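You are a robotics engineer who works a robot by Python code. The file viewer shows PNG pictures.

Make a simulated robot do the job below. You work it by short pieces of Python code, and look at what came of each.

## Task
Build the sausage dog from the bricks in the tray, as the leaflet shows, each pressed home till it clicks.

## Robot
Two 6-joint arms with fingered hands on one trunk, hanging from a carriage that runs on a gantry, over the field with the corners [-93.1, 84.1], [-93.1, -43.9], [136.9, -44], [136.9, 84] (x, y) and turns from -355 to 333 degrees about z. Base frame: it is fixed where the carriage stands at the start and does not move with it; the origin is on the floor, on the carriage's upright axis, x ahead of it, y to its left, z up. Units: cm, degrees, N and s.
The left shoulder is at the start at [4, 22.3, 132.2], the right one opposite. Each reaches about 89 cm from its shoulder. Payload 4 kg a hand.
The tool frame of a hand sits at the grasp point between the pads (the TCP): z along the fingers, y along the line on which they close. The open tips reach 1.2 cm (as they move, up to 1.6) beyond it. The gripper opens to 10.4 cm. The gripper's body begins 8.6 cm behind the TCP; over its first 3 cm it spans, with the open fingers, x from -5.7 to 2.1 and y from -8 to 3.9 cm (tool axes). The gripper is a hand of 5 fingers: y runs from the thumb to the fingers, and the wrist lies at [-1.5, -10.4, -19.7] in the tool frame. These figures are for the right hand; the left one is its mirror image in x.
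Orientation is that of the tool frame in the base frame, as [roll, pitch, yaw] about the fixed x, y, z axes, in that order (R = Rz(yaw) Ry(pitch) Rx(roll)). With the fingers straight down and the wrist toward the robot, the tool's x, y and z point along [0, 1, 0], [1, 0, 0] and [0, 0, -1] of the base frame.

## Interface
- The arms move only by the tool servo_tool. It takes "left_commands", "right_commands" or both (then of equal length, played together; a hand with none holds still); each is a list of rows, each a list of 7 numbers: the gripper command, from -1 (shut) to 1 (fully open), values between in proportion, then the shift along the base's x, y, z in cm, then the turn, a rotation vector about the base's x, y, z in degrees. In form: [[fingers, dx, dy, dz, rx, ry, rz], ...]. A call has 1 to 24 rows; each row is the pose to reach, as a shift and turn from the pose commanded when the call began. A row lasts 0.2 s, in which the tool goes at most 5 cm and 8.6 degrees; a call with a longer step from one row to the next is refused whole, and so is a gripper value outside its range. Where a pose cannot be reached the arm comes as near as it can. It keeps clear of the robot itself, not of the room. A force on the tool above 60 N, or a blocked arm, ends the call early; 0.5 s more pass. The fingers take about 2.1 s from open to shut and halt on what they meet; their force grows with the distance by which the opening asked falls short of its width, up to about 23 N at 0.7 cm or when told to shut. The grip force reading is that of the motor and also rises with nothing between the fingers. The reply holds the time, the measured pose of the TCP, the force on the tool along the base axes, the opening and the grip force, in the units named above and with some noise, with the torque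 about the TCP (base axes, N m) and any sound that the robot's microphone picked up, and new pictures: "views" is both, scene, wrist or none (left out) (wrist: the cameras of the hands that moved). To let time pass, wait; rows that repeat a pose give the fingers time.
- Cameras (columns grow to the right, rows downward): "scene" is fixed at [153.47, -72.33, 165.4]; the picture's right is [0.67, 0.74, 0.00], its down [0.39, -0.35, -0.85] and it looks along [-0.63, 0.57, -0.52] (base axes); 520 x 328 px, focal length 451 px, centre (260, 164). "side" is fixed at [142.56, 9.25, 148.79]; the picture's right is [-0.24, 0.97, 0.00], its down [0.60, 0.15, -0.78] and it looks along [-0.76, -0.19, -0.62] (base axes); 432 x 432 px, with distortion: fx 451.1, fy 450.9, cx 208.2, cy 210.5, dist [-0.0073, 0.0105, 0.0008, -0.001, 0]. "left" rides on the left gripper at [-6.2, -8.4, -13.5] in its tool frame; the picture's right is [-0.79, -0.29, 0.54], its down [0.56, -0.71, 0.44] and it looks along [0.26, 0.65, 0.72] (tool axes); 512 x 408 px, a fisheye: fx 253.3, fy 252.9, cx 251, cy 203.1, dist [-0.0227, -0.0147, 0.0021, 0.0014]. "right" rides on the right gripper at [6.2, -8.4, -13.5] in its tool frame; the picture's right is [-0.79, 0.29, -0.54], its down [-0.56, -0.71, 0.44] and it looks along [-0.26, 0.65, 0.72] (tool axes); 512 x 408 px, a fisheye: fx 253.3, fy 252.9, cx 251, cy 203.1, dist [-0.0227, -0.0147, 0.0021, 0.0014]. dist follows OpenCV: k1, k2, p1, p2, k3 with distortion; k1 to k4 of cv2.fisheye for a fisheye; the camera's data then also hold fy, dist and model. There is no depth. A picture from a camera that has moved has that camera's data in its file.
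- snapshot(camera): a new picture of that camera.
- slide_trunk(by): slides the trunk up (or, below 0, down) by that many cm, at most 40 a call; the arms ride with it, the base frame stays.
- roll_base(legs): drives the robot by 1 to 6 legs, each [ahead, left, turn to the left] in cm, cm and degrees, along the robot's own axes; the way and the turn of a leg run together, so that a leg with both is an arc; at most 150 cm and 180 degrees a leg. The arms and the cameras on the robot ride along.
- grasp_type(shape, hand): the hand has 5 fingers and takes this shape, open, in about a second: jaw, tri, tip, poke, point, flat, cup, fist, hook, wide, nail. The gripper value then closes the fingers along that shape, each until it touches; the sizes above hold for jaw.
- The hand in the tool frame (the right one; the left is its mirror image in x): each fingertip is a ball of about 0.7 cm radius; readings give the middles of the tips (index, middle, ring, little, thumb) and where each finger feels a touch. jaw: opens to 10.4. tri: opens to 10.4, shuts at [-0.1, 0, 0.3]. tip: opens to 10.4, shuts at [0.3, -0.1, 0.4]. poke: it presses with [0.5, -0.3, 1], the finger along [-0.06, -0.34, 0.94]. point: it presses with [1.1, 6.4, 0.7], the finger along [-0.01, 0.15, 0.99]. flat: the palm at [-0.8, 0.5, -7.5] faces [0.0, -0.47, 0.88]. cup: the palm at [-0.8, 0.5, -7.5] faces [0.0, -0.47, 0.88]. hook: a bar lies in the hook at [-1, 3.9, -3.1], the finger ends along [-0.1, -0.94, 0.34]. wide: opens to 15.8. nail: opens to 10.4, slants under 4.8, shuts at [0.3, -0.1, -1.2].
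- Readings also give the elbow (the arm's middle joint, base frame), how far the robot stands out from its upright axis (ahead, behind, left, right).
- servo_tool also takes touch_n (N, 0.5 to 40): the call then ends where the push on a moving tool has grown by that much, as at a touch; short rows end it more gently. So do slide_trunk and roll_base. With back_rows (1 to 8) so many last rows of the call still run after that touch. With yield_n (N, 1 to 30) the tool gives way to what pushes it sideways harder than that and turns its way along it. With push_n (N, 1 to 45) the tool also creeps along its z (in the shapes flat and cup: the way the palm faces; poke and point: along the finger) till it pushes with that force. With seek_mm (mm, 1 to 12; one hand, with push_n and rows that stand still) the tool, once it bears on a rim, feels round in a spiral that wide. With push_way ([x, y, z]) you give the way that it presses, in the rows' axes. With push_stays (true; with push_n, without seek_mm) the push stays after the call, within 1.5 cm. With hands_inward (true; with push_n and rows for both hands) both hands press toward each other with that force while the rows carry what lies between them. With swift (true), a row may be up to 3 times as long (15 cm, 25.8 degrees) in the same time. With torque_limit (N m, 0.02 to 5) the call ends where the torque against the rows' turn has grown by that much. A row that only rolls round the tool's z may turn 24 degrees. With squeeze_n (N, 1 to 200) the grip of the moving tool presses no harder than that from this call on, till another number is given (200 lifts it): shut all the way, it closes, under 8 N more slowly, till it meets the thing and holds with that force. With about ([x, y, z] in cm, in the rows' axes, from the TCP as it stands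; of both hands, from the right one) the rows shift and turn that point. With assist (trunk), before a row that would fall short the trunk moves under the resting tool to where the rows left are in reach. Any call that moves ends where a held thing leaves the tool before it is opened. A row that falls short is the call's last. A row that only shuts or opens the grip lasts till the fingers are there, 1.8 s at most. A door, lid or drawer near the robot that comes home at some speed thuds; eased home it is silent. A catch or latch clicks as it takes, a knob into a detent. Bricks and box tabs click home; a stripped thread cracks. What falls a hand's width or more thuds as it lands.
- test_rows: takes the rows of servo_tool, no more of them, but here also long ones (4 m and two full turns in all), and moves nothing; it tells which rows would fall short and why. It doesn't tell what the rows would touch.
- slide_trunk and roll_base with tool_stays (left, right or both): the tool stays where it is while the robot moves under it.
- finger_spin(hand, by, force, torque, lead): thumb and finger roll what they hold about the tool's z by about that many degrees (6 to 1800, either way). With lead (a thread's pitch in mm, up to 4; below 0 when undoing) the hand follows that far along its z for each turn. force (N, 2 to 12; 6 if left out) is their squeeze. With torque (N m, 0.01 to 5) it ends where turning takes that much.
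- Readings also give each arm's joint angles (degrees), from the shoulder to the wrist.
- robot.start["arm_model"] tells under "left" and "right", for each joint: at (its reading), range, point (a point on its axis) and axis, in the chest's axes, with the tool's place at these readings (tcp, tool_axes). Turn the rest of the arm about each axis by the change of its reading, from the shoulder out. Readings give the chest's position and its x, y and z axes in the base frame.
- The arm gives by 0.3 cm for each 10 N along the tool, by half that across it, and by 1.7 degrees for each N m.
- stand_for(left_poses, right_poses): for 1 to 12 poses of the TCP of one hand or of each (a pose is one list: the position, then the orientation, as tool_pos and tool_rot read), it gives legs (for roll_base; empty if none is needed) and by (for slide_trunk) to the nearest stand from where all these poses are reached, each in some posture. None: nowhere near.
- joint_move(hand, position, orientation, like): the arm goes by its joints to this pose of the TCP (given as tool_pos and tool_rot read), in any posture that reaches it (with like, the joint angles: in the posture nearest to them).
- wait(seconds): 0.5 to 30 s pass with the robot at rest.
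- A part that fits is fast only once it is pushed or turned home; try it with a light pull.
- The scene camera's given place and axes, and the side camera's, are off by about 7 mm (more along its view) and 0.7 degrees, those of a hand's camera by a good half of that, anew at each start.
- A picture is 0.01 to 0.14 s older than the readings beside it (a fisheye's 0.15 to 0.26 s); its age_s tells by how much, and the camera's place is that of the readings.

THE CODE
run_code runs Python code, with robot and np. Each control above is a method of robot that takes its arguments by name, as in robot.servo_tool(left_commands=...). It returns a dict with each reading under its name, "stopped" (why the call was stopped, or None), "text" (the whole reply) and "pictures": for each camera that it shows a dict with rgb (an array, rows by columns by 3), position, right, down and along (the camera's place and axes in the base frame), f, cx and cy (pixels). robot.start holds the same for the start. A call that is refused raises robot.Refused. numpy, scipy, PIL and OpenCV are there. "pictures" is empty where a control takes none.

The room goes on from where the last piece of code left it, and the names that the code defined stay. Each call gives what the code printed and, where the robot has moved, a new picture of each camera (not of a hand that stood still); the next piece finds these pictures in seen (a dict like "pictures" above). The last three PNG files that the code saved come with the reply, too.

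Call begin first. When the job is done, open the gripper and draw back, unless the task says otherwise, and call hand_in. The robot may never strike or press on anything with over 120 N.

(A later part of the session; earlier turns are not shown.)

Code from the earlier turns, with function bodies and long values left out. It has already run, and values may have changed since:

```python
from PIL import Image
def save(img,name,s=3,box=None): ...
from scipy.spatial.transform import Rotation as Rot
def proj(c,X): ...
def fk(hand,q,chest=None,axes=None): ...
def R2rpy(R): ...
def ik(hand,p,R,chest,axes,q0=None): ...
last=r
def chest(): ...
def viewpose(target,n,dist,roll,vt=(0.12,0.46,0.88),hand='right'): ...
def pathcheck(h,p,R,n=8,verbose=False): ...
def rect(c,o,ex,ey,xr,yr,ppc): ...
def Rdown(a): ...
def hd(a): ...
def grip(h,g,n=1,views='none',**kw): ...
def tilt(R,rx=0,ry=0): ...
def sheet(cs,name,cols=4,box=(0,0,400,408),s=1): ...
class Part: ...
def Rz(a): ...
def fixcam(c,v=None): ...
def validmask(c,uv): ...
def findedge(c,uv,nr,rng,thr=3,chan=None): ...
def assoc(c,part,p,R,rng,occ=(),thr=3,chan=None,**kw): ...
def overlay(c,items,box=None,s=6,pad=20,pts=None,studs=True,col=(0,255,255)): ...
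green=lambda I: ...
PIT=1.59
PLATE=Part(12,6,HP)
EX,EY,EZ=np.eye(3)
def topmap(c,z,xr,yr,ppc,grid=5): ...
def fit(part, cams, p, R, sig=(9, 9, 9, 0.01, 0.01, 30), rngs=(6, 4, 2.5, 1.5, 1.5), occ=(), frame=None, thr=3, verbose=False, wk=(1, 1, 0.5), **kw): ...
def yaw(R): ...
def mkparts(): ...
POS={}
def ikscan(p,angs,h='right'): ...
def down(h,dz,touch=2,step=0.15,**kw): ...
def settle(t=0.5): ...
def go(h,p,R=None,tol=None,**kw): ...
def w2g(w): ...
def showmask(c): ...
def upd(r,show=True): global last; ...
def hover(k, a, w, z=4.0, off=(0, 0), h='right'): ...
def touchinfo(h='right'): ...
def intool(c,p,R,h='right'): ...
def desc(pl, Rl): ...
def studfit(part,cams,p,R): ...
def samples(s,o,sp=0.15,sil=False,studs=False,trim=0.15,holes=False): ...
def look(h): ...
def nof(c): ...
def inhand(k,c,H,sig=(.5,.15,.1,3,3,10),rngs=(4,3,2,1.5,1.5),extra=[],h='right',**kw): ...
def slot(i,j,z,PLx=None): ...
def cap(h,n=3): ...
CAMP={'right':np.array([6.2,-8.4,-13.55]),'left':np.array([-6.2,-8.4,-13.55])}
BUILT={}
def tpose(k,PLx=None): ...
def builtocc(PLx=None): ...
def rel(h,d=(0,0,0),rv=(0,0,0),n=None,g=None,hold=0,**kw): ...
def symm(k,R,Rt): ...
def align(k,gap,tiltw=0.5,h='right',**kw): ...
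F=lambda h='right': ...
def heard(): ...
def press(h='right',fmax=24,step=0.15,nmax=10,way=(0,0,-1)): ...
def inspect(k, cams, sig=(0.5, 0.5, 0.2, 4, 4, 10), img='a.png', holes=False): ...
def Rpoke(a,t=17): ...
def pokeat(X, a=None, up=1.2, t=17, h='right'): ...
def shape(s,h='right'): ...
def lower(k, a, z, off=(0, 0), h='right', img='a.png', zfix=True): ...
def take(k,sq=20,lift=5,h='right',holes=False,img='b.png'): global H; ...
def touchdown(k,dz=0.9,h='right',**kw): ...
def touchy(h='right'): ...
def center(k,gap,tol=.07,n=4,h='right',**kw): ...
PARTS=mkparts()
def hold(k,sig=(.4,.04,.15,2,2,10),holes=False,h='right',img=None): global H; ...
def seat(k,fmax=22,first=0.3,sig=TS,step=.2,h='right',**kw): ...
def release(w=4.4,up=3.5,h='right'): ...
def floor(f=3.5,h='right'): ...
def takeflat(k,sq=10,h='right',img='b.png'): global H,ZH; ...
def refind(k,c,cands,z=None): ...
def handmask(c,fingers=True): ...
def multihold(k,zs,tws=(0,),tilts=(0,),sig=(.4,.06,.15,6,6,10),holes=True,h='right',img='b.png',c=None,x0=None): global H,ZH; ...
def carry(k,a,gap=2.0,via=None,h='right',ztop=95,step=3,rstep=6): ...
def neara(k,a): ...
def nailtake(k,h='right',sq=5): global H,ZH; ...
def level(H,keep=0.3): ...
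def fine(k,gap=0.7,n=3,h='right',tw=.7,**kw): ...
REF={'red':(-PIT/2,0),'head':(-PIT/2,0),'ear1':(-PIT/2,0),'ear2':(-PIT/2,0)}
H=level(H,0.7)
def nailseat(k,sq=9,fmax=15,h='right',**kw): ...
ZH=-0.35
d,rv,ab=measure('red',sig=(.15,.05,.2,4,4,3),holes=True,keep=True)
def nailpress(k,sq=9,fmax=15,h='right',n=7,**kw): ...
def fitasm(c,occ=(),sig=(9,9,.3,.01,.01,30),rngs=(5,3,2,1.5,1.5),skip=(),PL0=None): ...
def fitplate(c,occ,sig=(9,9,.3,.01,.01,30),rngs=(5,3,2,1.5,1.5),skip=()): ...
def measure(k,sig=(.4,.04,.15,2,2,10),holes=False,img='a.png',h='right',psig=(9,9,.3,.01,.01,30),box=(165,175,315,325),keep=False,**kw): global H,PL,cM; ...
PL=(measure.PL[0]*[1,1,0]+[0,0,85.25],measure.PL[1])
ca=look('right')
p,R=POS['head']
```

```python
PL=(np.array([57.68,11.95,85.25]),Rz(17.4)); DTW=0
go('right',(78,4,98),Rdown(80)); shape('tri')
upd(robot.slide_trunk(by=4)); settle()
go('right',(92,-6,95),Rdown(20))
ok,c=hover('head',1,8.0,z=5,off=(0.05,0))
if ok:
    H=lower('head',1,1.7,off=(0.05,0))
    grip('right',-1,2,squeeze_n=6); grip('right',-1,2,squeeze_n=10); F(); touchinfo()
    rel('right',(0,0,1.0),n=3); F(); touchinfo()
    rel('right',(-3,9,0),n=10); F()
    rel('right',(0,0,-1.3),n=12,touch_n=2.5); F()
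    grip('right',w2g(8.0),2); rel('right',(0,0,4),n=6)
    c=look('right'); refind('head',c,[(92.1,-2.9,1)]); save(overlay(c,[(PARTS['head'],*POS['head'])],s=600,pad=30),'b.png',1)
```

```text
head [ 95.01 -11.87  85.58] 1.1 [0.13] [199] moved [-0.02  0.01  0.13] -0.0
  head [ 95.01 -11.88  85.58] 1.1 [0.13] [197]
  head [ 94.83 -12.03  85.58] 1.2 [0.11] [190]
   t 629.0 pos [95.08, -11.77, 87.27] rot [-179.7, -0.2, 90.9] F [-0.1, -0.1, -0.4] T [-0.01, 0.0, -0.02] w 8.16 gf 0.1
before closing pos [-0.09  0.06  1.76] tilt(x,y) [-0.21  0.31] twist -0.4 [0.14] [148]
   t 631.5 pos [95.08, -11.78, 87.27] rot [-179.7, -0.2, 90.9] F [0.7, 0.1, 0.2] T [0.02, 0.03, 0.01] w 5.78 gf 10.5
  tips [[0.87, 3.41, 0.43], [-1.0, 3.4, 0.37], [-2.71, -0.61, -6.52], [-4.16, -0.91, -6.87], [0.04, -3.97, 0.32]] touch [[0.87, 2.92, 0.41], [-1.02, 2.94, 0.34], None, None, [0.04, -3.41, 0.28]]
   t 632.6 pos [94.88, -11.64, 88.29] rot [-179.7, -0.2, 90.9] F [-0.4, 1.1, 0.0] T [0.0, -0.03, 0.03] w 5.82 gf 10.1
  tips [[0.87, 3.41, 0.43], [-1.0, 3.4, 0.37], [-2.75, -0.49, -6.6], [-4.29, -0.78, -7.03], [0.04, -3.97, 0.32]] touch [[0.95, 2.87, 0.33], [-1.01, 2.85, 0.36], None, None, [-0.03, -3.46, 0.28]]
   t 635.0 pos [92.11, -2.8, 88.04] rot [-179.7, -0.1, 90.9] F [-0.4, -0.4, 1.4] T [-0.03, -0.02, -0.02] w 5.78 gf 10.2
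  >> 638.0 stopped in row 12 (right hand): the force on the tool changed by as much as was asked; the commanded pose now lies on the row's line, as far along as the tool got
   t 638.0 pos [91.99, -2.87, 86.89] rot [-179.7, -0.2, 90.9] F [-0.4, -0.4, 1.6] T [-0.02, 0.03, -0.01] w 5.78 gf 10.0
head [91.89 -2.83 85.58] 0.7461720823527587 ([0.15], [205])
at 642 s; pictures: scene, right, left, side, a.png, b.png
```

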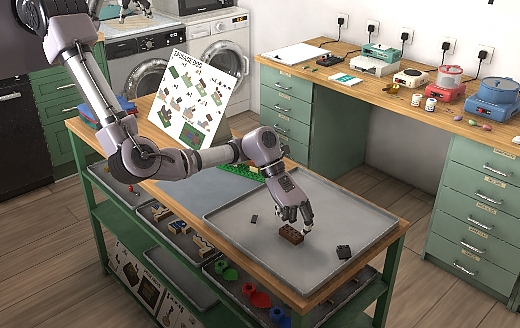

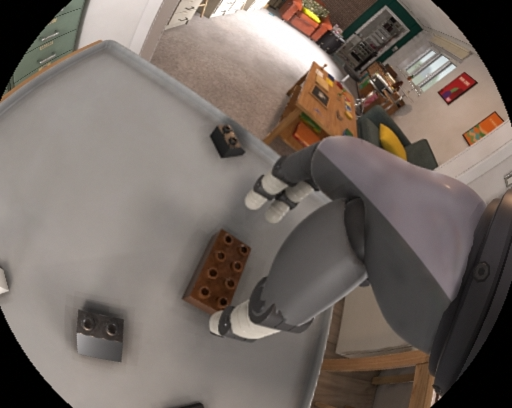

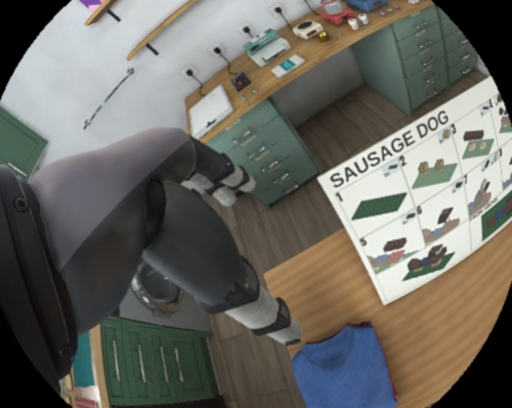

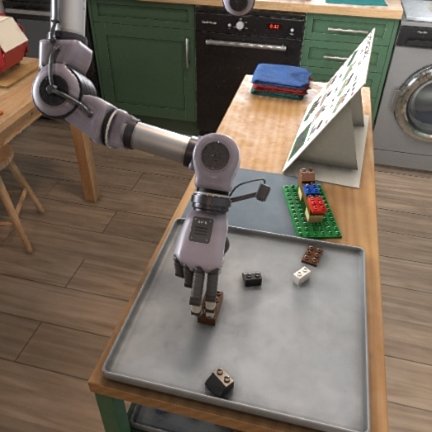

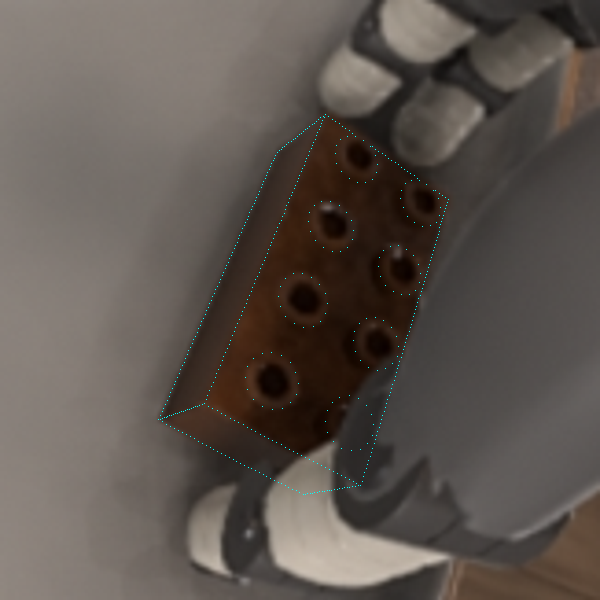

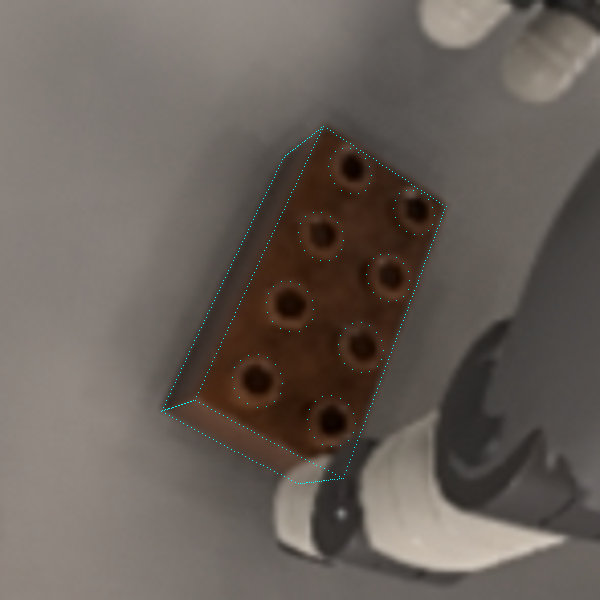

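```python
ok,c=hover('head',91,4.7,z=5,off=(0.85,0.1))
if ok:
    H=lower('head',91,1.6,off=(0.85,0.1),img=None); take('head',sq=20)
    ZH=H[0][2]-0.08; H1=hold('head')
    go('right',(72,6,98),Rdown(100)); H2=hold('head',img='b.png')
    ZH=H[0][2]
    carry('head',107,ztop=97)
    BS=(.1,.04,.08,1,1,1.5)
    fine('head',gap=0.9,sig=BS); _=center('head',0.6,sig=BS)
```

```text
head [91.74 -2.72 85.58] 0.5 [0.15] [150] moved [-0.15  0.11 -0.  ] -0.2
  head [91.74 -2.72 85.58] 0.6 [0.14] [150]
  head [91.72 -2.92 85.58] 0.5 [0.18] [135]
   t 654.5 pos [90.85, -2.56, 86.97] rot [-179.9, 0.1, -179.4] F [-0.1, 0.1, -0.1] T [-0.01, 0.03, -0.01] w 4.72 gf 0.1
before closing pos [-0.91 -0.04  1.54] tilt(x,y) [ 0.15 -0.06] twist -0.2 [0.21] [125]
   t 656.4 pos [90.85, -2.57, 86.97] rot [-179.9, 0.1, -179.4] F [-0.2, 0.6, -0.6] T [-0.02, -0.01, 0.02] w 2.67 gf 6.0
  tips [[0.76, 2.11, 0.35], [-1.01, 1.93, 0.43], [-2.57, -0.67, -6.08], [-4.19, -1.02, -6.7], [-0.12, -2.21, 0.32]] touch [[0.63, 1.49, 0.41], [-1.02, 1.45, 0.47], None, None, [-0.09, -1.58, 0.28]]
   t 657.3 pos [90.85, -2.57, 86.97] rot [-179.9, 0.1, -179.4] F [-0.5, 0.1, 0.0] T [0.04, -0.01, -0.02] w 2.42 gf 19.7
  tips [[0.67, 1.91, 0.42], [-1.01, 1.93, 0.43], [-2.69, -0.37, -6.47], [-4.33, -0.73, -7.01], [-0.13, -2.1, 0.29]] touch [[0.64, 1.51, 0.38], [-1.08, 1.43, 0.36], None, None, [-0.07, -1.62, 0.35]]
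   t 659.2 pos [90.8, -2.72, 92.11] rot [-179.9, 0.2, -179.4] F [0.5, -0.4, -0.4] T [0.03, 0.0, 0.01] w 2.4 gf 19.7
  tips [[0.62, 2.08, 0.39], [-1.01, 1.93, 0.43], [-2.69, -0.37, -6.47], [-4.33, -0.73, -7.01], [-0.13, -2.1, 0.29]] touch [[0.72, 1.53, 0.34], [-1.02, 1.45, 0.31], None, None, [-0.27, -1.64, 0.3]]
in hand pos [-0.95  0.07  1.52] tilt(x,y) [ 0.38 -1.25] twist 0.1 [0.08] [113] [0.02 0.05 0.06 0.7  0.52 0.4 ]
hand pos [-0.92 -0.03  1.39] tilt(x,y) [ 0.35 -1.82] twist 0.4 ty -0.05666666666666664 [0.09] [112] [0.02 0.03 0.05 0.63 0.51 0.37]
hand pos [-0.91 -0.03  1.4 ] tilt(x,y) [ 0.63 -1.74] twist 0.2 ty -0.05750000000000003 [0.11] [110] [0.02 0.03 0.05 0.65 0.53 0.38]
hand pos [-0.9  -0.05  1.39] tilt(x,y) [ 0.64 -1.56] twist 0.5 ty -0.06 med [0.16] n [108] | plate [-0.08  0.2  -0.05] 17.5 [0.27] 
   TO GO [-0.23  0.13 -2.02] turn [ 1.63 -0.28  0.53]
hand pos [-0.9  -0.06  1.38] tilt(x,y) [ 0.62 -1.58] twist 0.6 ty -0.07 med [0.12] n [107] | plate [-0.04  0.09  0.05] 17.5 [0.3] 
   TO GO [ 0.02  0.   -0.94] turn [ 0.53 -0.03 -0.33]
hand pos [-0.9  -0.06  1.39] tilt(x,y) [ 0.68 -1.56] twist 0.6 ty -0.06 med [0.14] n [109] | plate [-0.03  0.08  0.05] 17.5 [0.3] 
   TO GO [ 0.01 -0.   -0.93] turn [ 0.51 -0.09 -0.25]
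hand pos [-0.91 -0.05  1.39] tilt(x,y) [ 0.54 -1.44] twist 0.6 ty -0.05 med [0.13] n [111] | plate [-0.03  0.08  0.05] 17.5 [0.3] 
   TO GO [ 0.   -0.01 -0.92] turn [ 0.39  0.05 -0.28]
hand pos [-0.92 -0.04  1.4 ] tilt(x,y) [ 0.5 -1.4] twist 0.5 ty -0.03 med [0.14] n [109] | plate [-0.11  0.06  0.01] 17.5 [0.33] 
   TO GO [-0.01 -0.   -0.66] turn [ 0.24  0.12 -0.41]
at 671 s; pictures: scene, right, side, b.png, a.png
```

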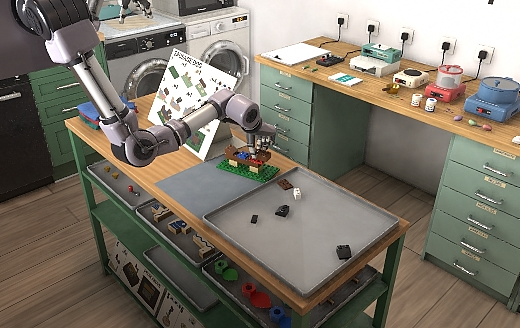

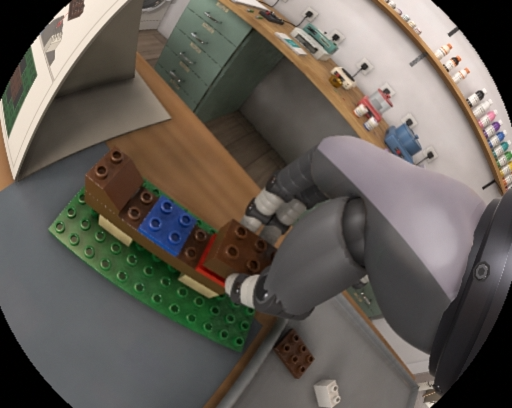

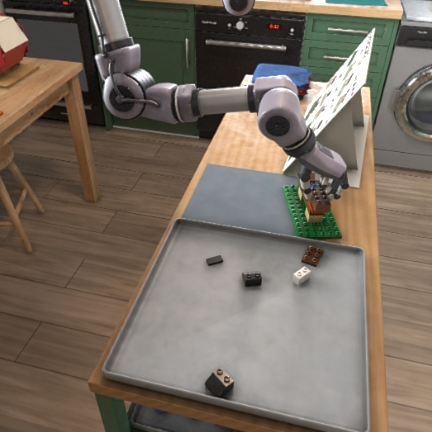

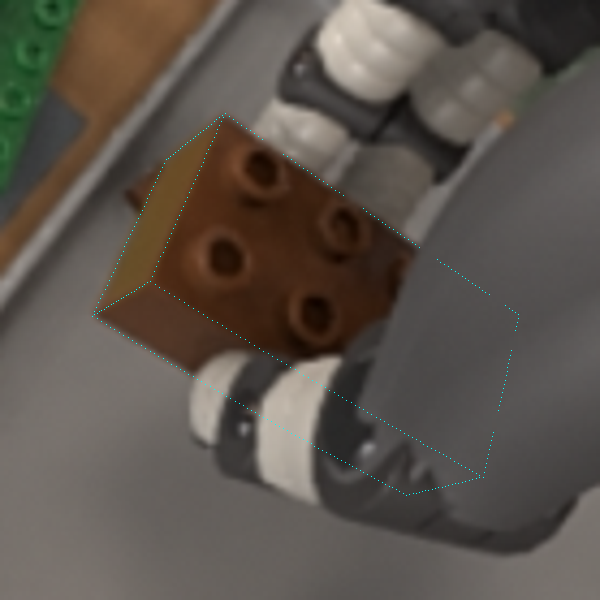

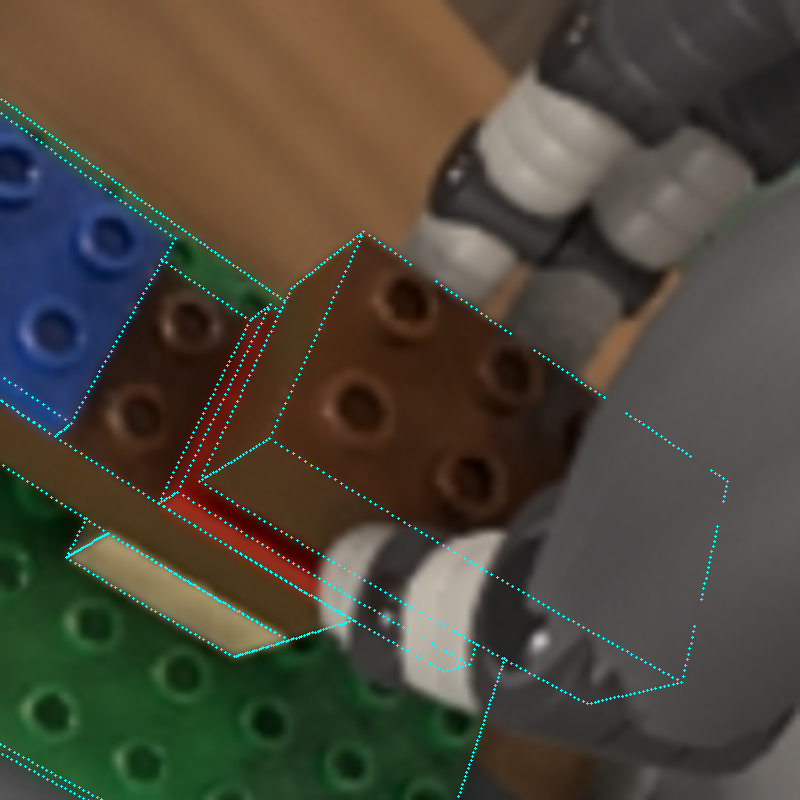

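```python
def contact(k,h='right',n=5,f=1.5,**kw):
    for i in range(n):
        rel(h,[0,0,-0.14],n=2,hold=2)
        if last[h+'_mean force'][2]>f: break
    F(h); d,rv,ab=measure(k,h=h,**kw)
    ray=cM[h+'_pose'][0]+ab-cM['position']; ray=ray/-ray[2]
    s=-d[2]-0.30; dc=d-s*ray
    print('   with contact depth',dc@PL[1]); return d,dc
rel('right',PL[1]@[0,-0.04,-0.1])
d,dc=contact('head',sig=BS)
if np.linalg.norm(dc[:2])<.13:
    print(press(fmax=22,step=.2,nmax=12)); touchinfo(); _=measure('head',sig=(.3,.06,.3,3,3,5))
```

```text
t 674.6 pos [61.31, 13.12, 91.94] rot [178.8, 0.6, -161.8] F [1.1, 0.2, 3.8] T [0.0, 0.01, -0.04] w 2.41 gf 20.2
hand pos [-0.91 -0.1   1.32] tilt(x,y) [ 0.69 -1.88] twist 0.7 ty -0.13 med [0.17] n [107] | plate [-0.08 -0.02  0.03] 17.3 [0.3] 
   TO GO [-0.04  0.03 -0.28] turn [ 0.61  0.08 -0.33]
   with contact depth [-0.04  0.04 -0.3 ]
   t 676.1 pos [61.29, 13.17, 91.89] rot [178.8, 0.6, -161.8] F [1.0, -0.9, 5.8] T [-0.05, -0.02, 0.01] w 2.45 gf 20.3
   t 677.0 pos [61.16, 13.16, 91.82] rot [178.7, 0.7, -161.7] F [-0.8, -3.5, 9.9] T [-0.01, -0.04, -0.03] w 2.4 gf 20.1
   t 677.9 pos [61.16, 13.16, 91.81] rot [178.7, 0.7, -161.7] F [-0.1, -2.3, 10.0] T [-0.05, -0.06, -0.01] w 2.4 gf 20.4
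   t 678.8 pos [61.21, 13.26, 91.8] rot [178.7, 0.7, -161.7] F [-1.5, -5.0, 14.3] T [-0.1, 0.04, -0.01] w 2.45 gf 19.9
   t 679.7 pos [61.31, 13.3, 91.61] rot [178.6, 0.8, -161.6] F [0.6, -3.1, 15.1] T [-0.08, -0.03, -0.01] w 2.48 gf 20.2
  >> 680.6 heard: click
   t 680.6 pos [61.41, 13.24, 91.41] rot [178.6, 0.8, -161.6] F [-0.9, -3.8, 16.6] T [-0.1, -0.04, -0.05] w 2.48 gf 20.6
True
  tips [[0.72, 1.9, 0.34], [-1.01, 1.77, 0.39], [-2.69, -0.37, -6.47], [-4.33, -0.73, -7.01], [-0.03, -2.16, 0.26]] touch [[0.75, 1.42, 0.33], [-0.97, 1.47, 0.27], None, None, [-0.05, -1.71, 0.33]]
hand pos [-0.94 -0.12  1.29] tilt(x,y) [ 0.19 -2.02] twist 0.8 ty -0.14 med [0.18] n [108] | plate [-0.19  0.01  0.07] 17.5 [0.31] 
   TO GO [-0.1  -0.07  0.14] turn [ 0.61  0.73 -0.04]
at 681 s; pictures: scene, right, side, a.png
```

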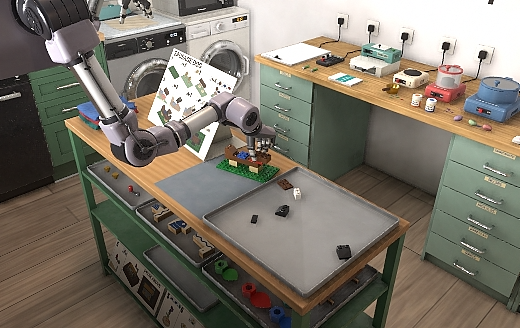

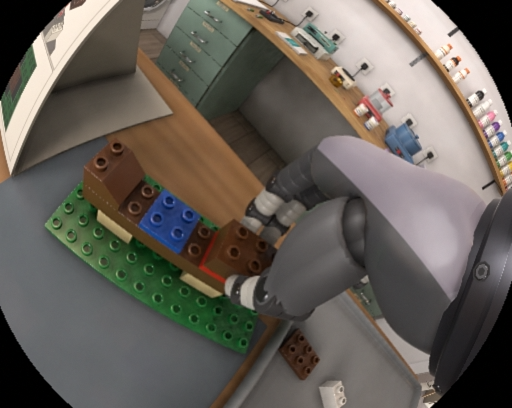

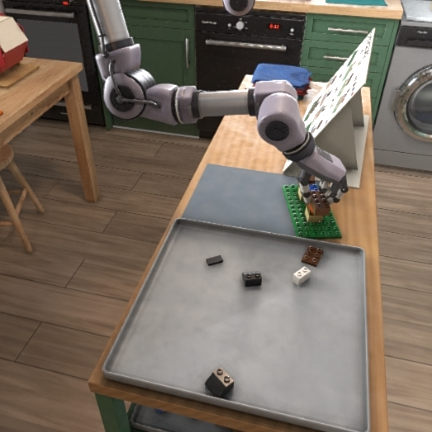

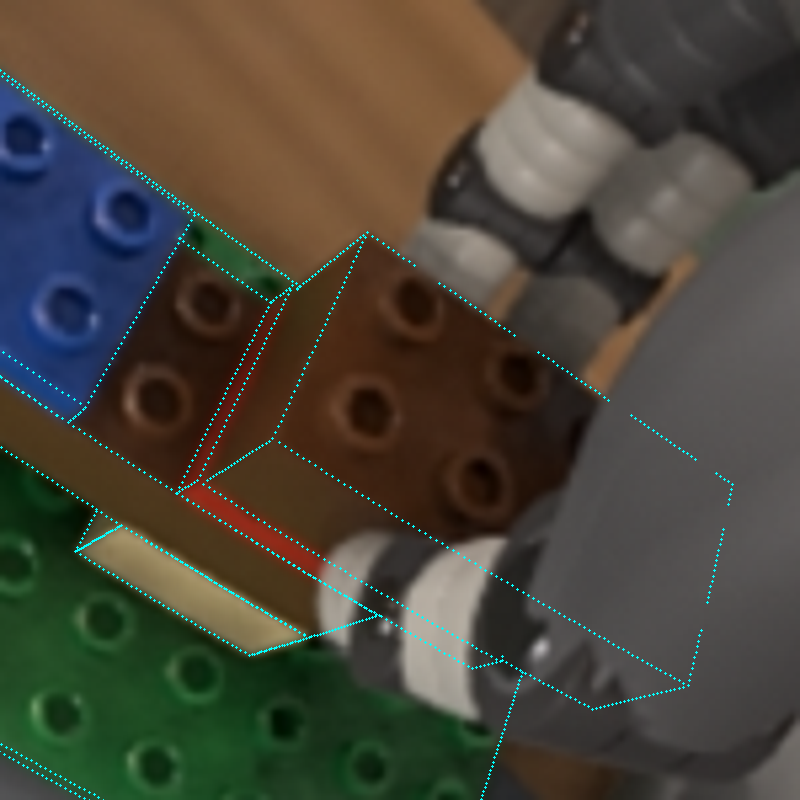

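```python
release(w=4.5,up=4.5); BUILT['head']=1
go('right',(68,2,101),Rdown(105)); ca=look('right'); PL=fitplate(ca,()); PL=(PL[0]*[1,1,0]+[0,0,85.25],PL[1])
shape('fist')
import itertools
FB=np.array(list(itertools.product([-5.8,2.8],[-5.2,4.1],[-12.9,-1.2])))
def sideview(i,el,dist,roll,az=0,z=3.5):
    n=PL[1]@Rz(az)@np.array([0,-np.cos(np.radians(el)),np.sin(np.radians(el))])
    return viewpose(slot(i,3,z),n,dist,roll,vt=(0.24,0.37,0.9))
def report(p,R):
    q,err,mg=ik('right',p,R,*chest(),q0=last['right_joint angles']); _,_,pts=fk('right',q,*chest())
    B=(FB@R.T+p-PL[0])@PL[1]
    print(p,R2rpy(R),'err %.2f mg %d'%(err,mg),q,'fist z %.1f j max %.1f'%(B[:,2].min(),B[:,1].max()),'cam',p+R@CAMP['right'],'arm z',pts[3:,2].round())
for roll in range(0,360,30):
    print(roll,end=' '); report(*sideview(6,12,22,roll))
```

```text
t 683.4 pos [61.21, 13.13, 91.67] rot [178.9, 0.5, -161.6] F [-0.7, -0.7, 0.0] T [0.0, -0.02, -0.02] w 2.51 gf 20.0
   t 685.1 pos [61.23, 13.16, 91.72] rot [178.9, 0.6, -161.6] F [0.2, -0.3, 0.1] T [0.02, 0.03, 0.02] w 4.55 gf 0.1
plate [57.34 11.96 85.32] 16.63 [0.32] [987] moved [-0.34  0.01  0.07]
0 [50.35  0.97 88.78] [-78.98   4.24  29.91] err 0.00 mg 29 [-21.49   6.27   0.    99.58  64.36 -30.17 116.86] fist z -3.1 j max -8.3 cam [63.5  -8.66 93.96] arm z [110. 105.  95.  93.]
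30 [50.17  2.06 93.91] [-73.1   33.05  25.48] err 0.00 mg 31 [-20.61   8.38   0.    82.73 -70.04  34.48 -80.25] fist z 0.7 j max -7.4 cam [63.5  -8.66 93.96] arm z [110. 103.  98.  97.]
60 [52.52  3.73 98.28] [-67.17  62.14  23.62] err 0.00 mg 33 [-20.34  10.17   0.    87.18 -58.4   36.86 -57.48] fist z 6.5 j max -6.3 cam [63.5  -8.66 93.96] arm z [110. 103. 101. 100.]
90 [ 56.79   5.55 100.73] [ 60.01  87.66 143.97] err 0.00 mg 35 [-19.28  12.67   0.    88.95 -41.97  35.98 -39.07] fist z 12.2 j max -5.4 cam [63.5  -8.66 93.96] arm z [110. 104. 101. 102.]
120 [ 61.82   7.02 100.6 ] [ 112.58   59.3  -170.35] err 0.00 mg 38 [-17.83  15.06   0.    88.18 -23.08  33.4  -24.03] fist z 10.7 j max -4.9 cam [63.5  -8.66 93.96] arm z [110. 104. 101. 102.]
150 [66.27  7.76 97.92] [ 118.32   30.23 -172.54] err 0.00 mg 39 [-16.16  16.54   0.    85.17  -4.7   30.2  -10.1 ] fist z 7.8 j max -5.0 cam [63.5  -8.66 93.96] arm z [110. 104.  99. 100.]
180 [68.94  7.55 93.41] [ 124.35    1.47 -177.22] err 0.00 mg 39 [-14.38  16.53   0.    80.56  10.1   26.25   5.32] fist z 4.5 j max -5.6 cam [63.5  -8.66 93.96] arm z [110. 104.  96.  96.]
210 [69.12  6.47 88.29] [133.58 -26.48 174.34] err 0.00 mg 37 [-12.93  14.97   0.    75.77  19.58  20.78  23.75] fist z -2.2 j max -6.5 cam [63.5  -8.66 93.96] arm z [110. 103.  93.  92.]
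240 [66.76  4.8  83.91] [153.44 -51.67 155.05] err 0.00 mg 35 [-12.41  12.13   0.    72.38  21.55  13.68  47.57] fist z -6.7 j max -7.6 cam [63.5  -8.66 93.96] arm z [109. 102.  91.  89.]
270 [62.5   2.98 81.46] [-154.38  -64.1   103.38] err 0.00 mg 34 [-14.5   11.81   0.    79.49  57.43  -0.81  39.44] fist z -9.3 j max -8.5 cam [63.5  -8.66 93.96] arm z [109. 103.  90.  87.]
300 [57.47  1.51 81.6 ] [-105.85  -49.49   55.36] err 0.00 mg 30 [-16.56   7.89   0.    83.24  50.85 -11.12  70.65] fist z -10.4 j max -9.0 cam [63.5  -8.66 93.96] arm z [109. 103.  90.  88.]
330 [53.02  0.77 84.28] [-87.71 -23.83  37.82] err 0.00 mg 28 [-19.27   5.97   0.    91.04  55.57 -22.05  93.79] fist z -7.5 j max -8.9 cam [63.5  -8.66 93.96] arm z [110. 104.  92.  90.]
at 691 s; pictures: scene, right, side
```

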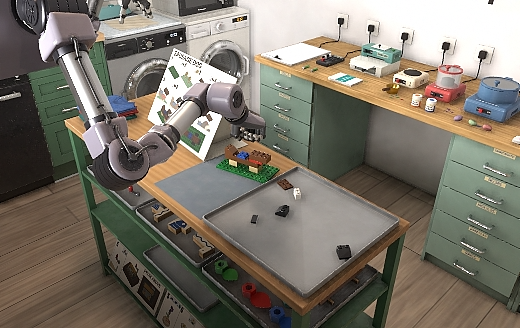

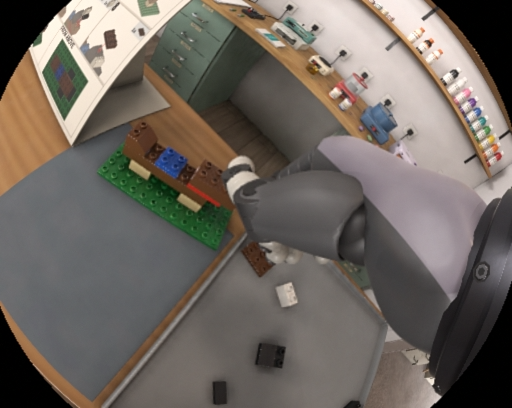

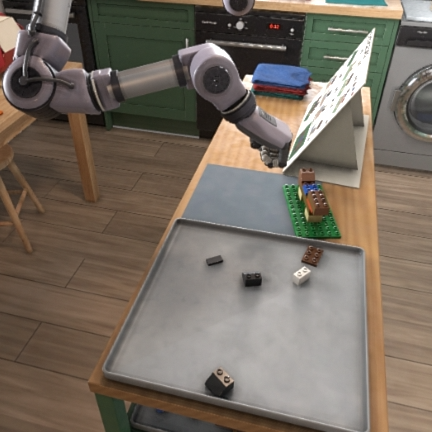

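```python
def jmove(h,p,R,like=None):
    kw={} if like is None else {'like':[float(x) for x in like]}
    upd(robot.joint_move(hand=h,position=[float(x) for x in p],orientation=[float(x) for x in R2rpy(R)],**kw)); settle()
pS,RS=sideview(6,12,22,150)
go('right',(70,2,108),Rdown(105))
pi=np.array([68,4,109]); print(pathcheck('right',pi,RS,verbose=True))
q,err,mg=ik('right',pi,RS,*chest(),q0=[-16,16,0,95,-5,25,-10]); print(q,err)
jmove('right',pi,RS,q); F(); print(last['right_joint angles'])
go('right',pS,RS,step=1.5); F()
def sidepic(c,name,j=2,ppc=70,xr=(-10.5,10.5),zr=(-1,11),PLx=None):
    p,R=PL if PLx is None else PLx
    Image.fromarray(rect(c,p+R@[0,(j-3)*PIT,0],R[:,0],EZ,xr,zr,ppc)).save(name)
cS=look('right'); cS['mask']=cS['mask']; PLs=fitplate(cS,()); sidepic(cS,'a.png',PLx=PLs)
save(overlay(cS,[(PLATE,*PLs)]+builtocc(PLs),s=1100,pad=25,studs=False),'b.png',1)
```

```text
[-28.74  69.31   0.   128.23  28.34 -41.72  36.05] 0.0
   [-33.75  67.35   0.   127.25  11.64 -34.09  43.31] 0.0
   [-34.91  60.75   0.   125.36  -1.95 -28.37  44.88] 0.0
   [-35.38  54.95   0.   121.24 -19.66 -20.47  52.27] 0.0
   [-37.35  62.02   0.   111.66 -72.17 -17.07 107.52] 0.0
   [-36.1   61.24   0.   108.26 -96.74 -21.07 128.02] 0.0
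   [ -33.96   57.89    0.    105.35 -114.31  -25.69  139.41] 0.0
   [ -31.34   53.82    0.    102.08 -128.69  -31.29  147.23] 0.0
(np.float64(4.356388696047347e-11), np.float64(15.770393612633399), array([ -31.34,   53.82,    0.  ,  102.08, -128.69,  -31.29,  147.23]))
[-34.6   45.05   0.   123.26  76.42  21.44 -70.61] 3.4777486910167603e-13
   t 695.7 pos [68.09, 3.97, 109.0] rot [118.4, 30.2, -172.5] F [-0.7, 0.2, -0.6] T [-0.02, 0.0, 0.01] w 0.0 gf 0.0
[-34.8, 45.1, 0.0, 123.3, 76.2, 21.6, -70.4]
   t 698.1 pos [66.43, 7.83, 97.9] rot [118.3, 30.2, -172.5] F [0.7, 1.0, 0.2] T [-0.01, 0.0, -0.02] w 0.0 gf 0.0
plate [57.64 11.63 85.06] 17.49 [0.35] [1103] moved [ 0.3  -0.34 -0.19]
at 699 s; pictures: scene, right, side, a.png, b.png
```

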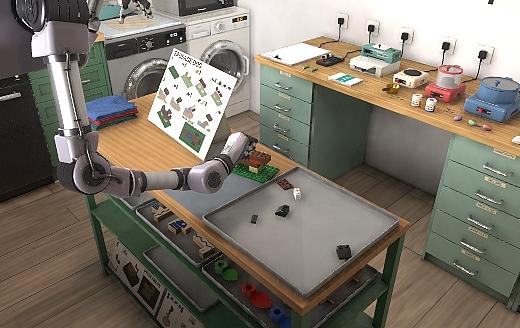

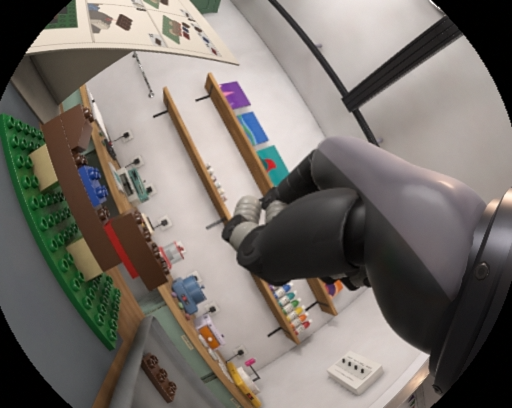

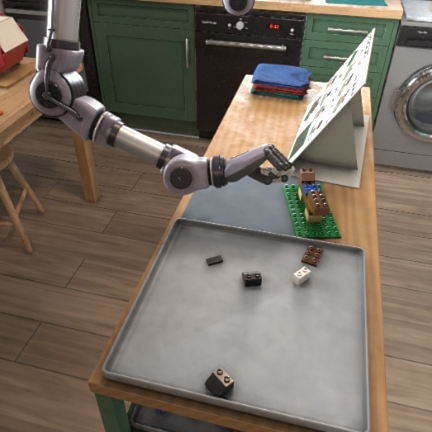

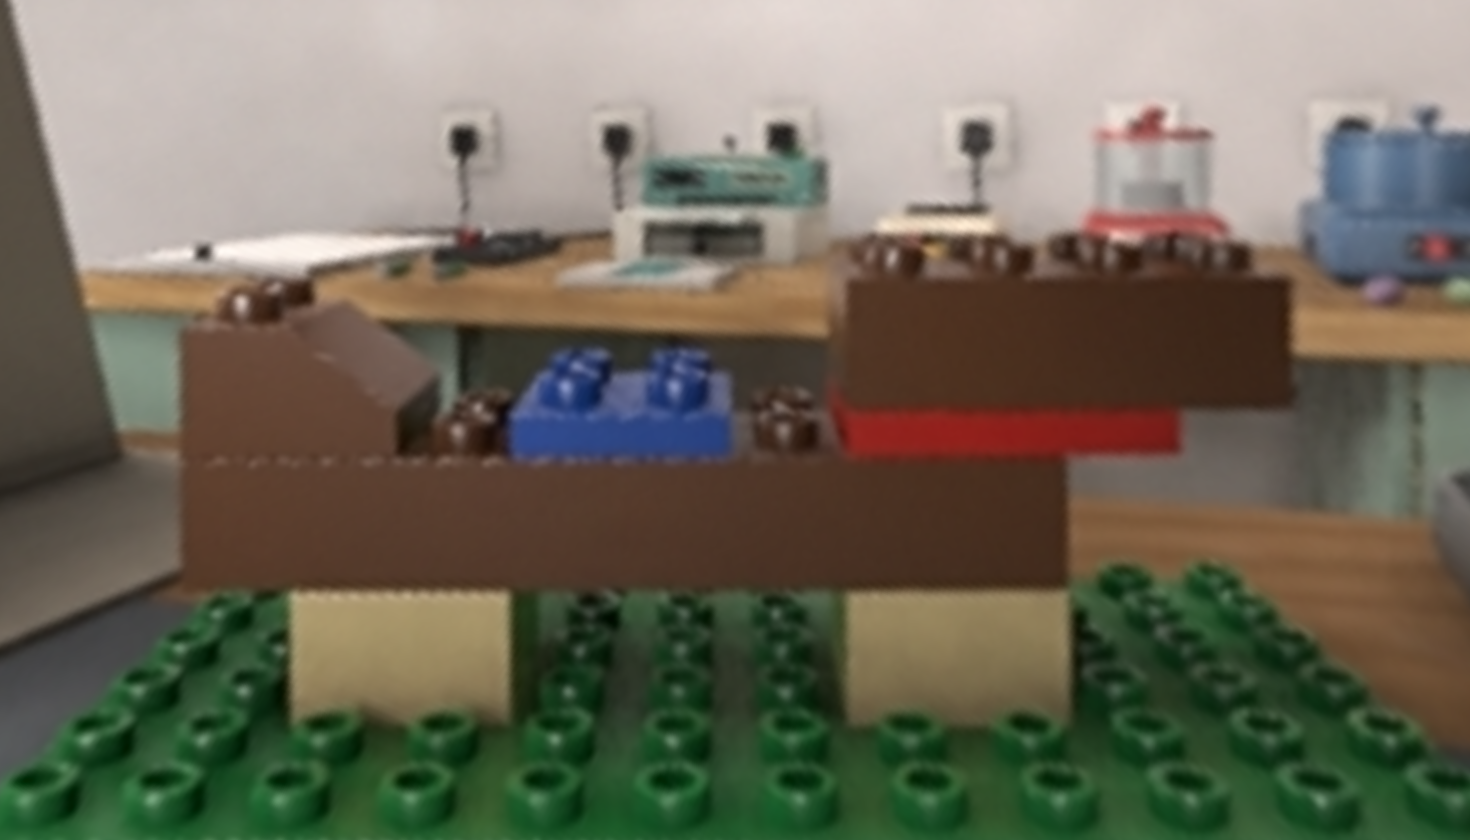

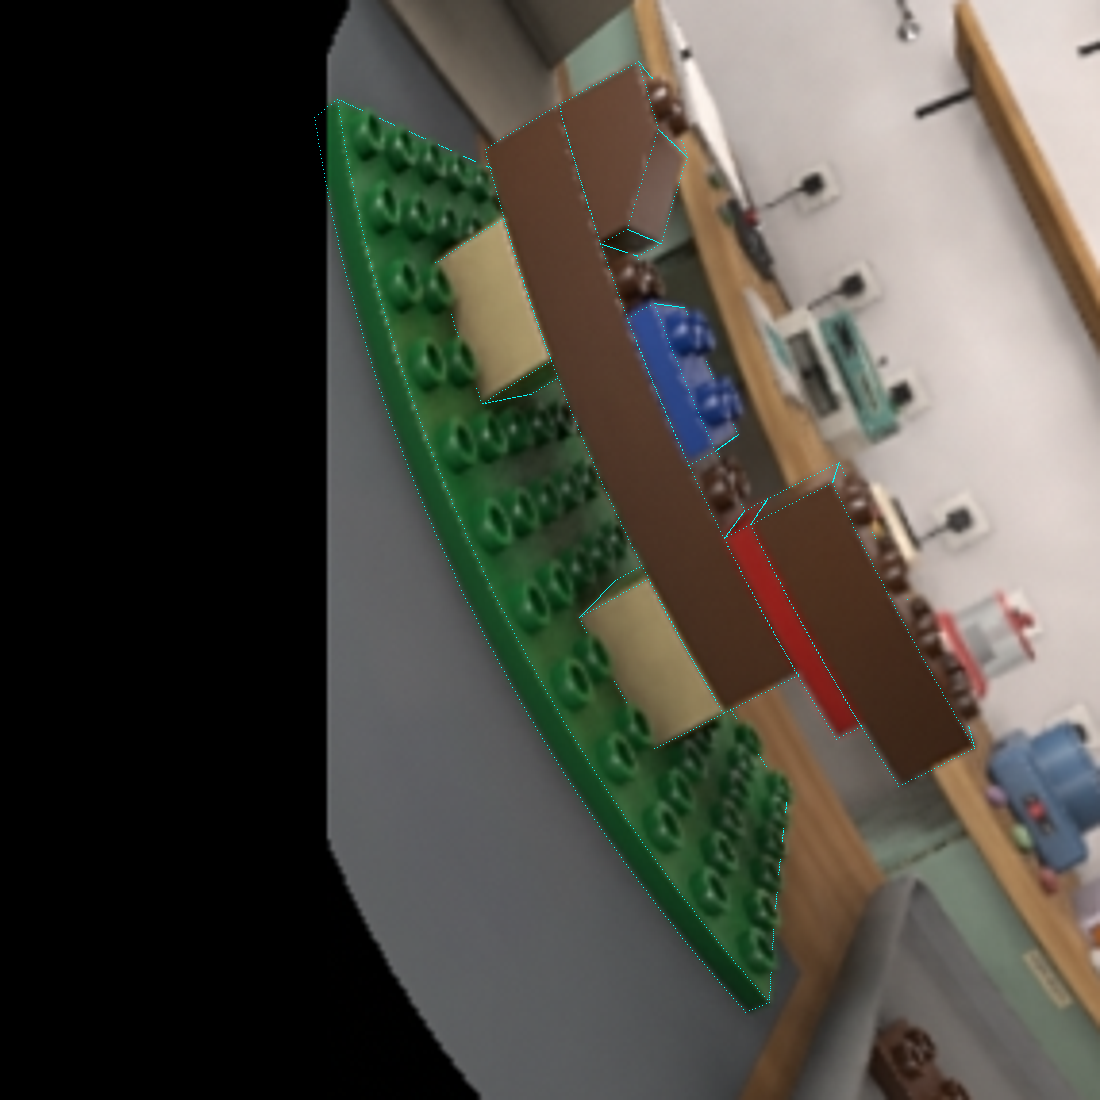

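```python
go('right',pi,RS,step=2); 
q,err,mg=ik('right',np.array([70,2,108]),Rdown(105),*chest(),q0=[-14,50,0,128,36,-68,24]); jmove('right',[70,2,108],Rdown(105),q); print(last['right_joint angles'])
PL=(np.array([57.6,11.9,85.25]),Rz(17.45))
tp=tpose('ear1')[0]; print(tp, chest())
for bx,by,bz,bh in [(32,-42,143,92.5),(32,-42,139,92.5),(42,-40,141,105),(50,-42,141,115),(55,-42,141,120),(60,-40,141,128),(50,-35,141,115)]:
    s=''
    for nm,pp,a in [('ear',tp+[0,0,1.8],197),('up',tp+[0,0,8],197),('a190',tp+[0,0,1.8],189),('a205',tp+[0,0,1.8],205),('a107',tp+[0,0,1.8],107),('e1',(82.7,2.9,87.4),112),('e1u',(82.7,2.9,97),112),('mid',(72,6,100),155),('e2',(105.6,2.1,87.4),55),('e2u',(105,2,93),55),('wh',(80,12,87.4),145)]:
        q,err,mg=ik('right',np.array(pp),Rdown(a),np.array([bx,by,bz]),hd(bh)); s+=' %s:%s'%(nm,'%d'%mg if err<.05 else '-')
    print((bx,by,bz,bh),s)
```

```text
[-19.9, 65.3, 0.0, 127.5, 43.2, -54.1, 26.2]
[61.11 11.34 92.29] (array([ 31.98, -42.07, 143.23]), array([[-0.04,  1.  ,  0.  ],
       [-1.  , -0.04,  0.  ],
       [ 0.  ,  0.  ,  1.  ]]))
(32, -42, 143, 92.5)  ear:7 up:- a190:11 a205:5 a107:35 e1:61 e1u:47 mid:32 e2:30 e2u:55 wh:-
(32, -42, 139, 92.5)  ear:2 up:- a190:6 a205:- a107:36 e1:56 e1u:42 mid:31 e2:48 e2u:64 wh:38
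(42, -40, 141, 105)  ear:11 up:7 a190:16 a205:5 a107:30 e1:25 e1u:- mid:- e2:23 e2u:- wh:59
(50, -42, 141, 115)  ear:19 up:16 a190:24 a205:13 a107:29 e1:16 e1u:- mid:- e2:- e2u:- wh:45
(55, -42, 141, 120)  ear:22 up:20 a190:28 a205:17 a107:28 e1:14 e1u:- mid:- e2:- e2u:- wh:37
(60, -40, 141, 128)  ear:33 up:26 a190:31 a205:27 a107:25 e1:6 e1u:- mid:- e2:- e2u:- wh:20
(50, -35, 141, 115)  ear:23 up:23 a190:29 a205:17 a107:19 e1:3 e1u:- mid:- e2:- e2u:- wh:26
at 704 s; pictures: scene, right, side
```

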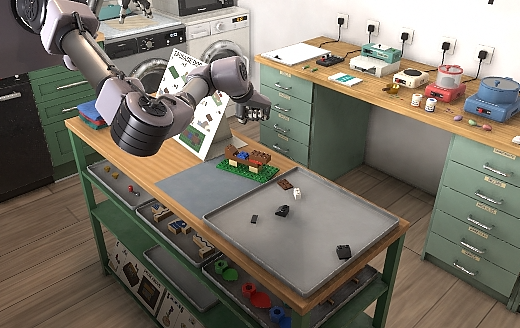

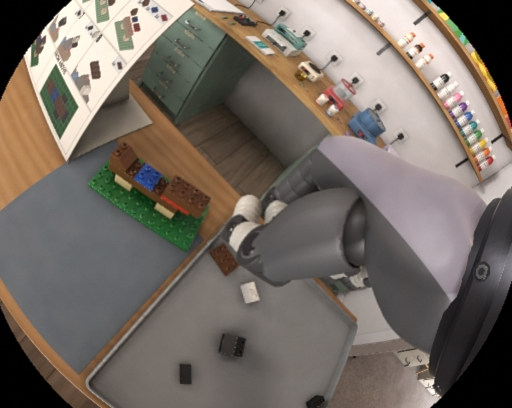

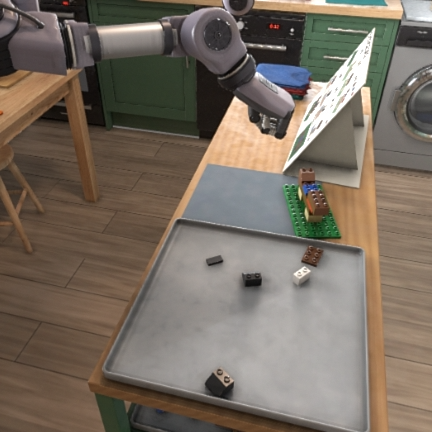

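```python
for bx,by,bz,bh in [(32,-42,147,92.5),(40,-42,146,100),(44,-42,146,105),(42,-38,147,100),(46,-40,146,104)]:
    s=''
    for nm,pp,a in [('ear',tp+[0,0,1.8],197),('up',tp+[0,0,7],197),('a190',tp+[0,0,1.8],189),('a205',tp+[0,0,1.8],205),('a107',tp+[0,0,1.8],107),('e1',(82.7,2.9,87.4),112),('e1u',(82.7,2.9,95),112),('mid',(70,6,99),155),('e2',(105.6,2.1,87.4),55),('e2u',(105,2,92),55),('wh',(80,12,87.4),145)]:
        q,err,mg=ik('right',np.array(pp),Rdown(a),np.array([bx,by,bz]),hd(bh)); s+=' %s:%s'%(nm,'%d'%mg if err<.05 else '-')
        if nm=='ear': qe=q
    print((bx,by,bz,bh),s,qe)
```

```text
(32, -42, 147, 92.5)  ear:14 up:6 a190:17 a205:13 a107:33 e1:61 e1u:57 mid:33 e2:- e2u:38 wh:- [  38.49   13.74    0.     46.06   44.72 -100.4  -112.21]
(40, -42, 146, 100)  ear:12 up:6 a190:17 a205:9 a107:30 e1:48 e1u:38 mid:39 e2:55 e2u:44 wh:50 [  25.27   15.66    0.     69.9    51.16 -102.08  -96.38]
(44, -42, 146, 105)  ear:15 up:9 a190:19 a205:10 a107:29 e1:39 e1u:27 mid:33 e2:40 e2u:28 wh:56 [ 19.68  17.79   0.    77.72  54.3  -99.81 -89.77]
(42, -38, 147, 100)  ear:12 up:7 a190:17 a205:8 a107:26 e1:40 e1u:29 mid:31 e2:44 e2u:33 wh:54 [  17.15   14.09    0.     80.94   51.02 -102.2   -92.3 ]
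(46, -40, 146, 104)  ear:14 up:8 a190:18 a205:9 a107:24 e1:38 e1u:27 mid:29 e2:36 e2u:25 wh:57 [  17.29   14.21    0.     82.6    51.42 -100.96  -87.71]
at 704 s; pictures: none, as the robot has not moved
```

```python
upd(robot.slide_trunk(by=3)); upd(robot.roll_base(legs=[[-0.3,-12,0],[0,0,12.5]])); settle(); print(last['robot x, y, heading'],last['chest position'],last['left_tool_pos']); F()
shape('tip')
go('right',(72,10,101),Rdown(115)); c=look('right'); PLn=fitplate(c,()); PL=(PLn[0]*[1,1,0]+[0,0,85.25],PLn[1])
p,R=POS['ear1']; print(p,yaw(R))
DTW=-6
ok,c=hover('ear1',106,4.6,z=5,off=(-0.8-0.37,0.1))
if ok: H=lower('ear1',106,1.78,off=(-0.8-0.37,0.1)); touchinfo()
```

```text
[44.41, -42.26, 105.6] [44.02, -41.87, 145.88] [-0.9, 1.31, 126.84]
   t 707.7 pos [71.13, 9.63, 111.0] rot [180.0, 0.1, -151.6] F [-0.1, -0.1, 0.1] T [0.01, 0.02, -0.03] w 0.0 gf 0.1
plate [57.41 11.74 85.36] 16.62 [0.32] [1046] moved [-0.19 -0.16  0.11]
[82.66  2.8  85.63] -157.97414362541812
ear1 [82.54  3.03 85.58] -157.6 [0.16] [163] moved [-0.12  0.23 -0.05] 0.4
  ear1 [82.54  3.03 85.58] -157.6 [0.16] [164]
  ear1 [82.68  2.89 85.58] -157.4 [0.15] [159]
   t 722.6 pos [83.72, 3.49, 87.31] rot [179.6, 0.0, -164.1] F [-0.2, 0.3, 0.1] T [0.02, 0.01, 0.01] w 4.53 gf 0.0
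before closing pos [ 1.1  -0.26  1.78] tilt(x,y) [ 0.   -0.44] twist -6.5 [0.14] [156]
  tips [[0.76, 2.87, 0.4], [-0.94, -0.39, -4.71], [-2.61, -0.72, -5.55], [-4.22, -0.91, -6.21], [0.04, -3.07, 0.25]] touch None
at 723 s; pictures: scene, right, left, side, a.png
```

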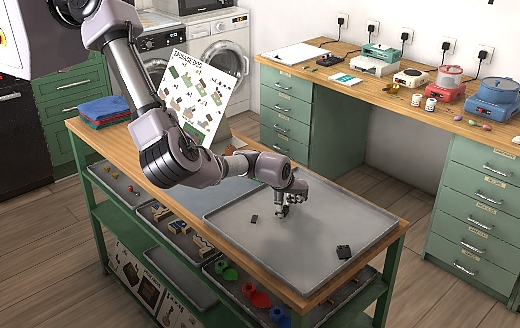

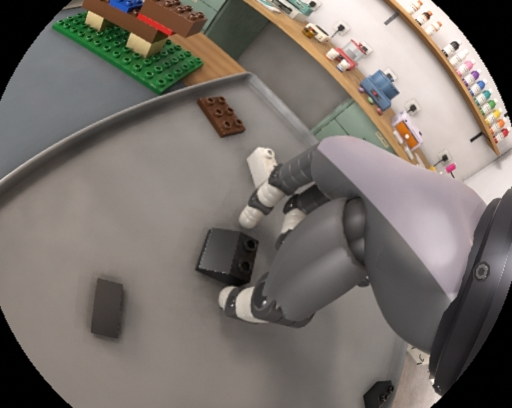

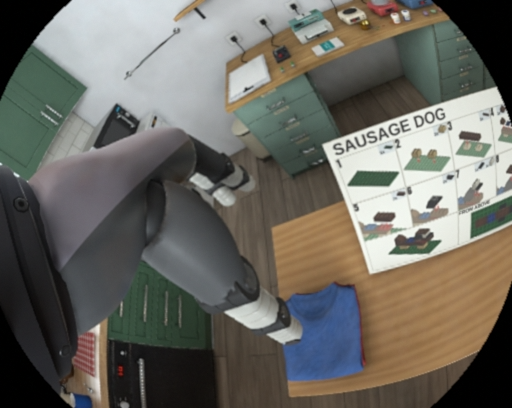

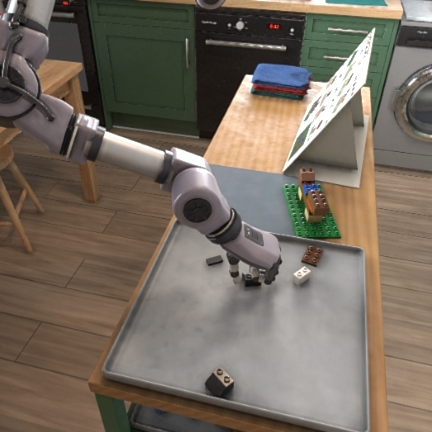

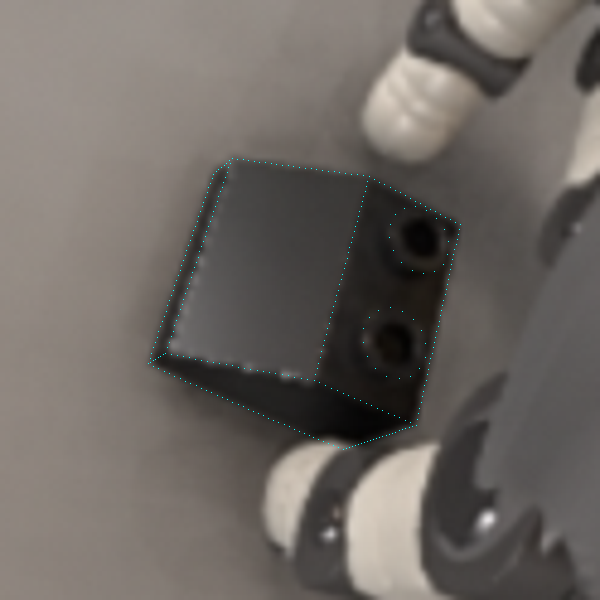

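```python
take('ear1',sq=12); ZH=1.7; hold('ear1',sig=(.4,.05,.15,4,4,10),img='a.png')
```

```text
t 724.3 pos [83.73, 3.48, 87.31] rot [179.6, 0.0, -164.1] F [0.4, -0.9, -0.2] T [0.01, 0.01, -0.04] w 2.55 gf 6.3
  tips [[0.76, 1.84, 0.46], [-1.0, -0.41, -5.39], [-2.63, -0.72, -6.18], [-4.17, -1.01, -6.67], [-0.14, -2.34, 0.27]] touch [[0.63, 1.44, 0.43], None, None, None, [0.03, -1.69, 0.39]]
   t 725.0 pos [83.72, 3.48, 87.31] rot [179.6, 0.0, -164.1] F [0.3, 0.1, -0.1] T [-0.02, 0.0, 0.01] w 2.55 gf 12.7
  tips [[0.63, 1.83, 0.43], [-0.93, -0.28, -5.78], [-2.69, -0.54, -6.53], [-4.26, -0.72, -7.05], [-0.27, -2.21, 0.34]] touch [[0.63, 1.51, 0.36], None, None, None, [-0.12, -1.65, 0.28]]
   t 726.9 pos [83.5, 3.22, 92.44] rot [179.8, -0.3, -164.0] F [0.8, -0.9, 0.2] T [0.05, -0.06, 0.02] w 2.55 gf 12.6
  tips [[0.63, 1.83, 0.43], [-0.94, -0.3, -5.83], [-2.7, -0.53, -6.56], [-4.25, -0.72, -7.12], [-0.08, -2.27, 0.26]] touch [[0.52, 1.34, 0.42], None, None, None, [-0.03, -1.7, 0.26]]
in hand pos [ 1.06 -0.13  1.81] tilt(x,y) [0.82 0.31] twist -10.3 [0.15] [145] [0.02 0.03 0.05 0.82 0.83 0.52]
hand pos [ 1.06 -0.14  1.79] tilt(x,y) [0.86 0.24] twist -10.3 ty -0.145 [0.16] [145] [0.02 0.03 0.05 0.79 0.85 0.52]
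at 728 s; pictures: scene, right, side, b.png, a.png
```

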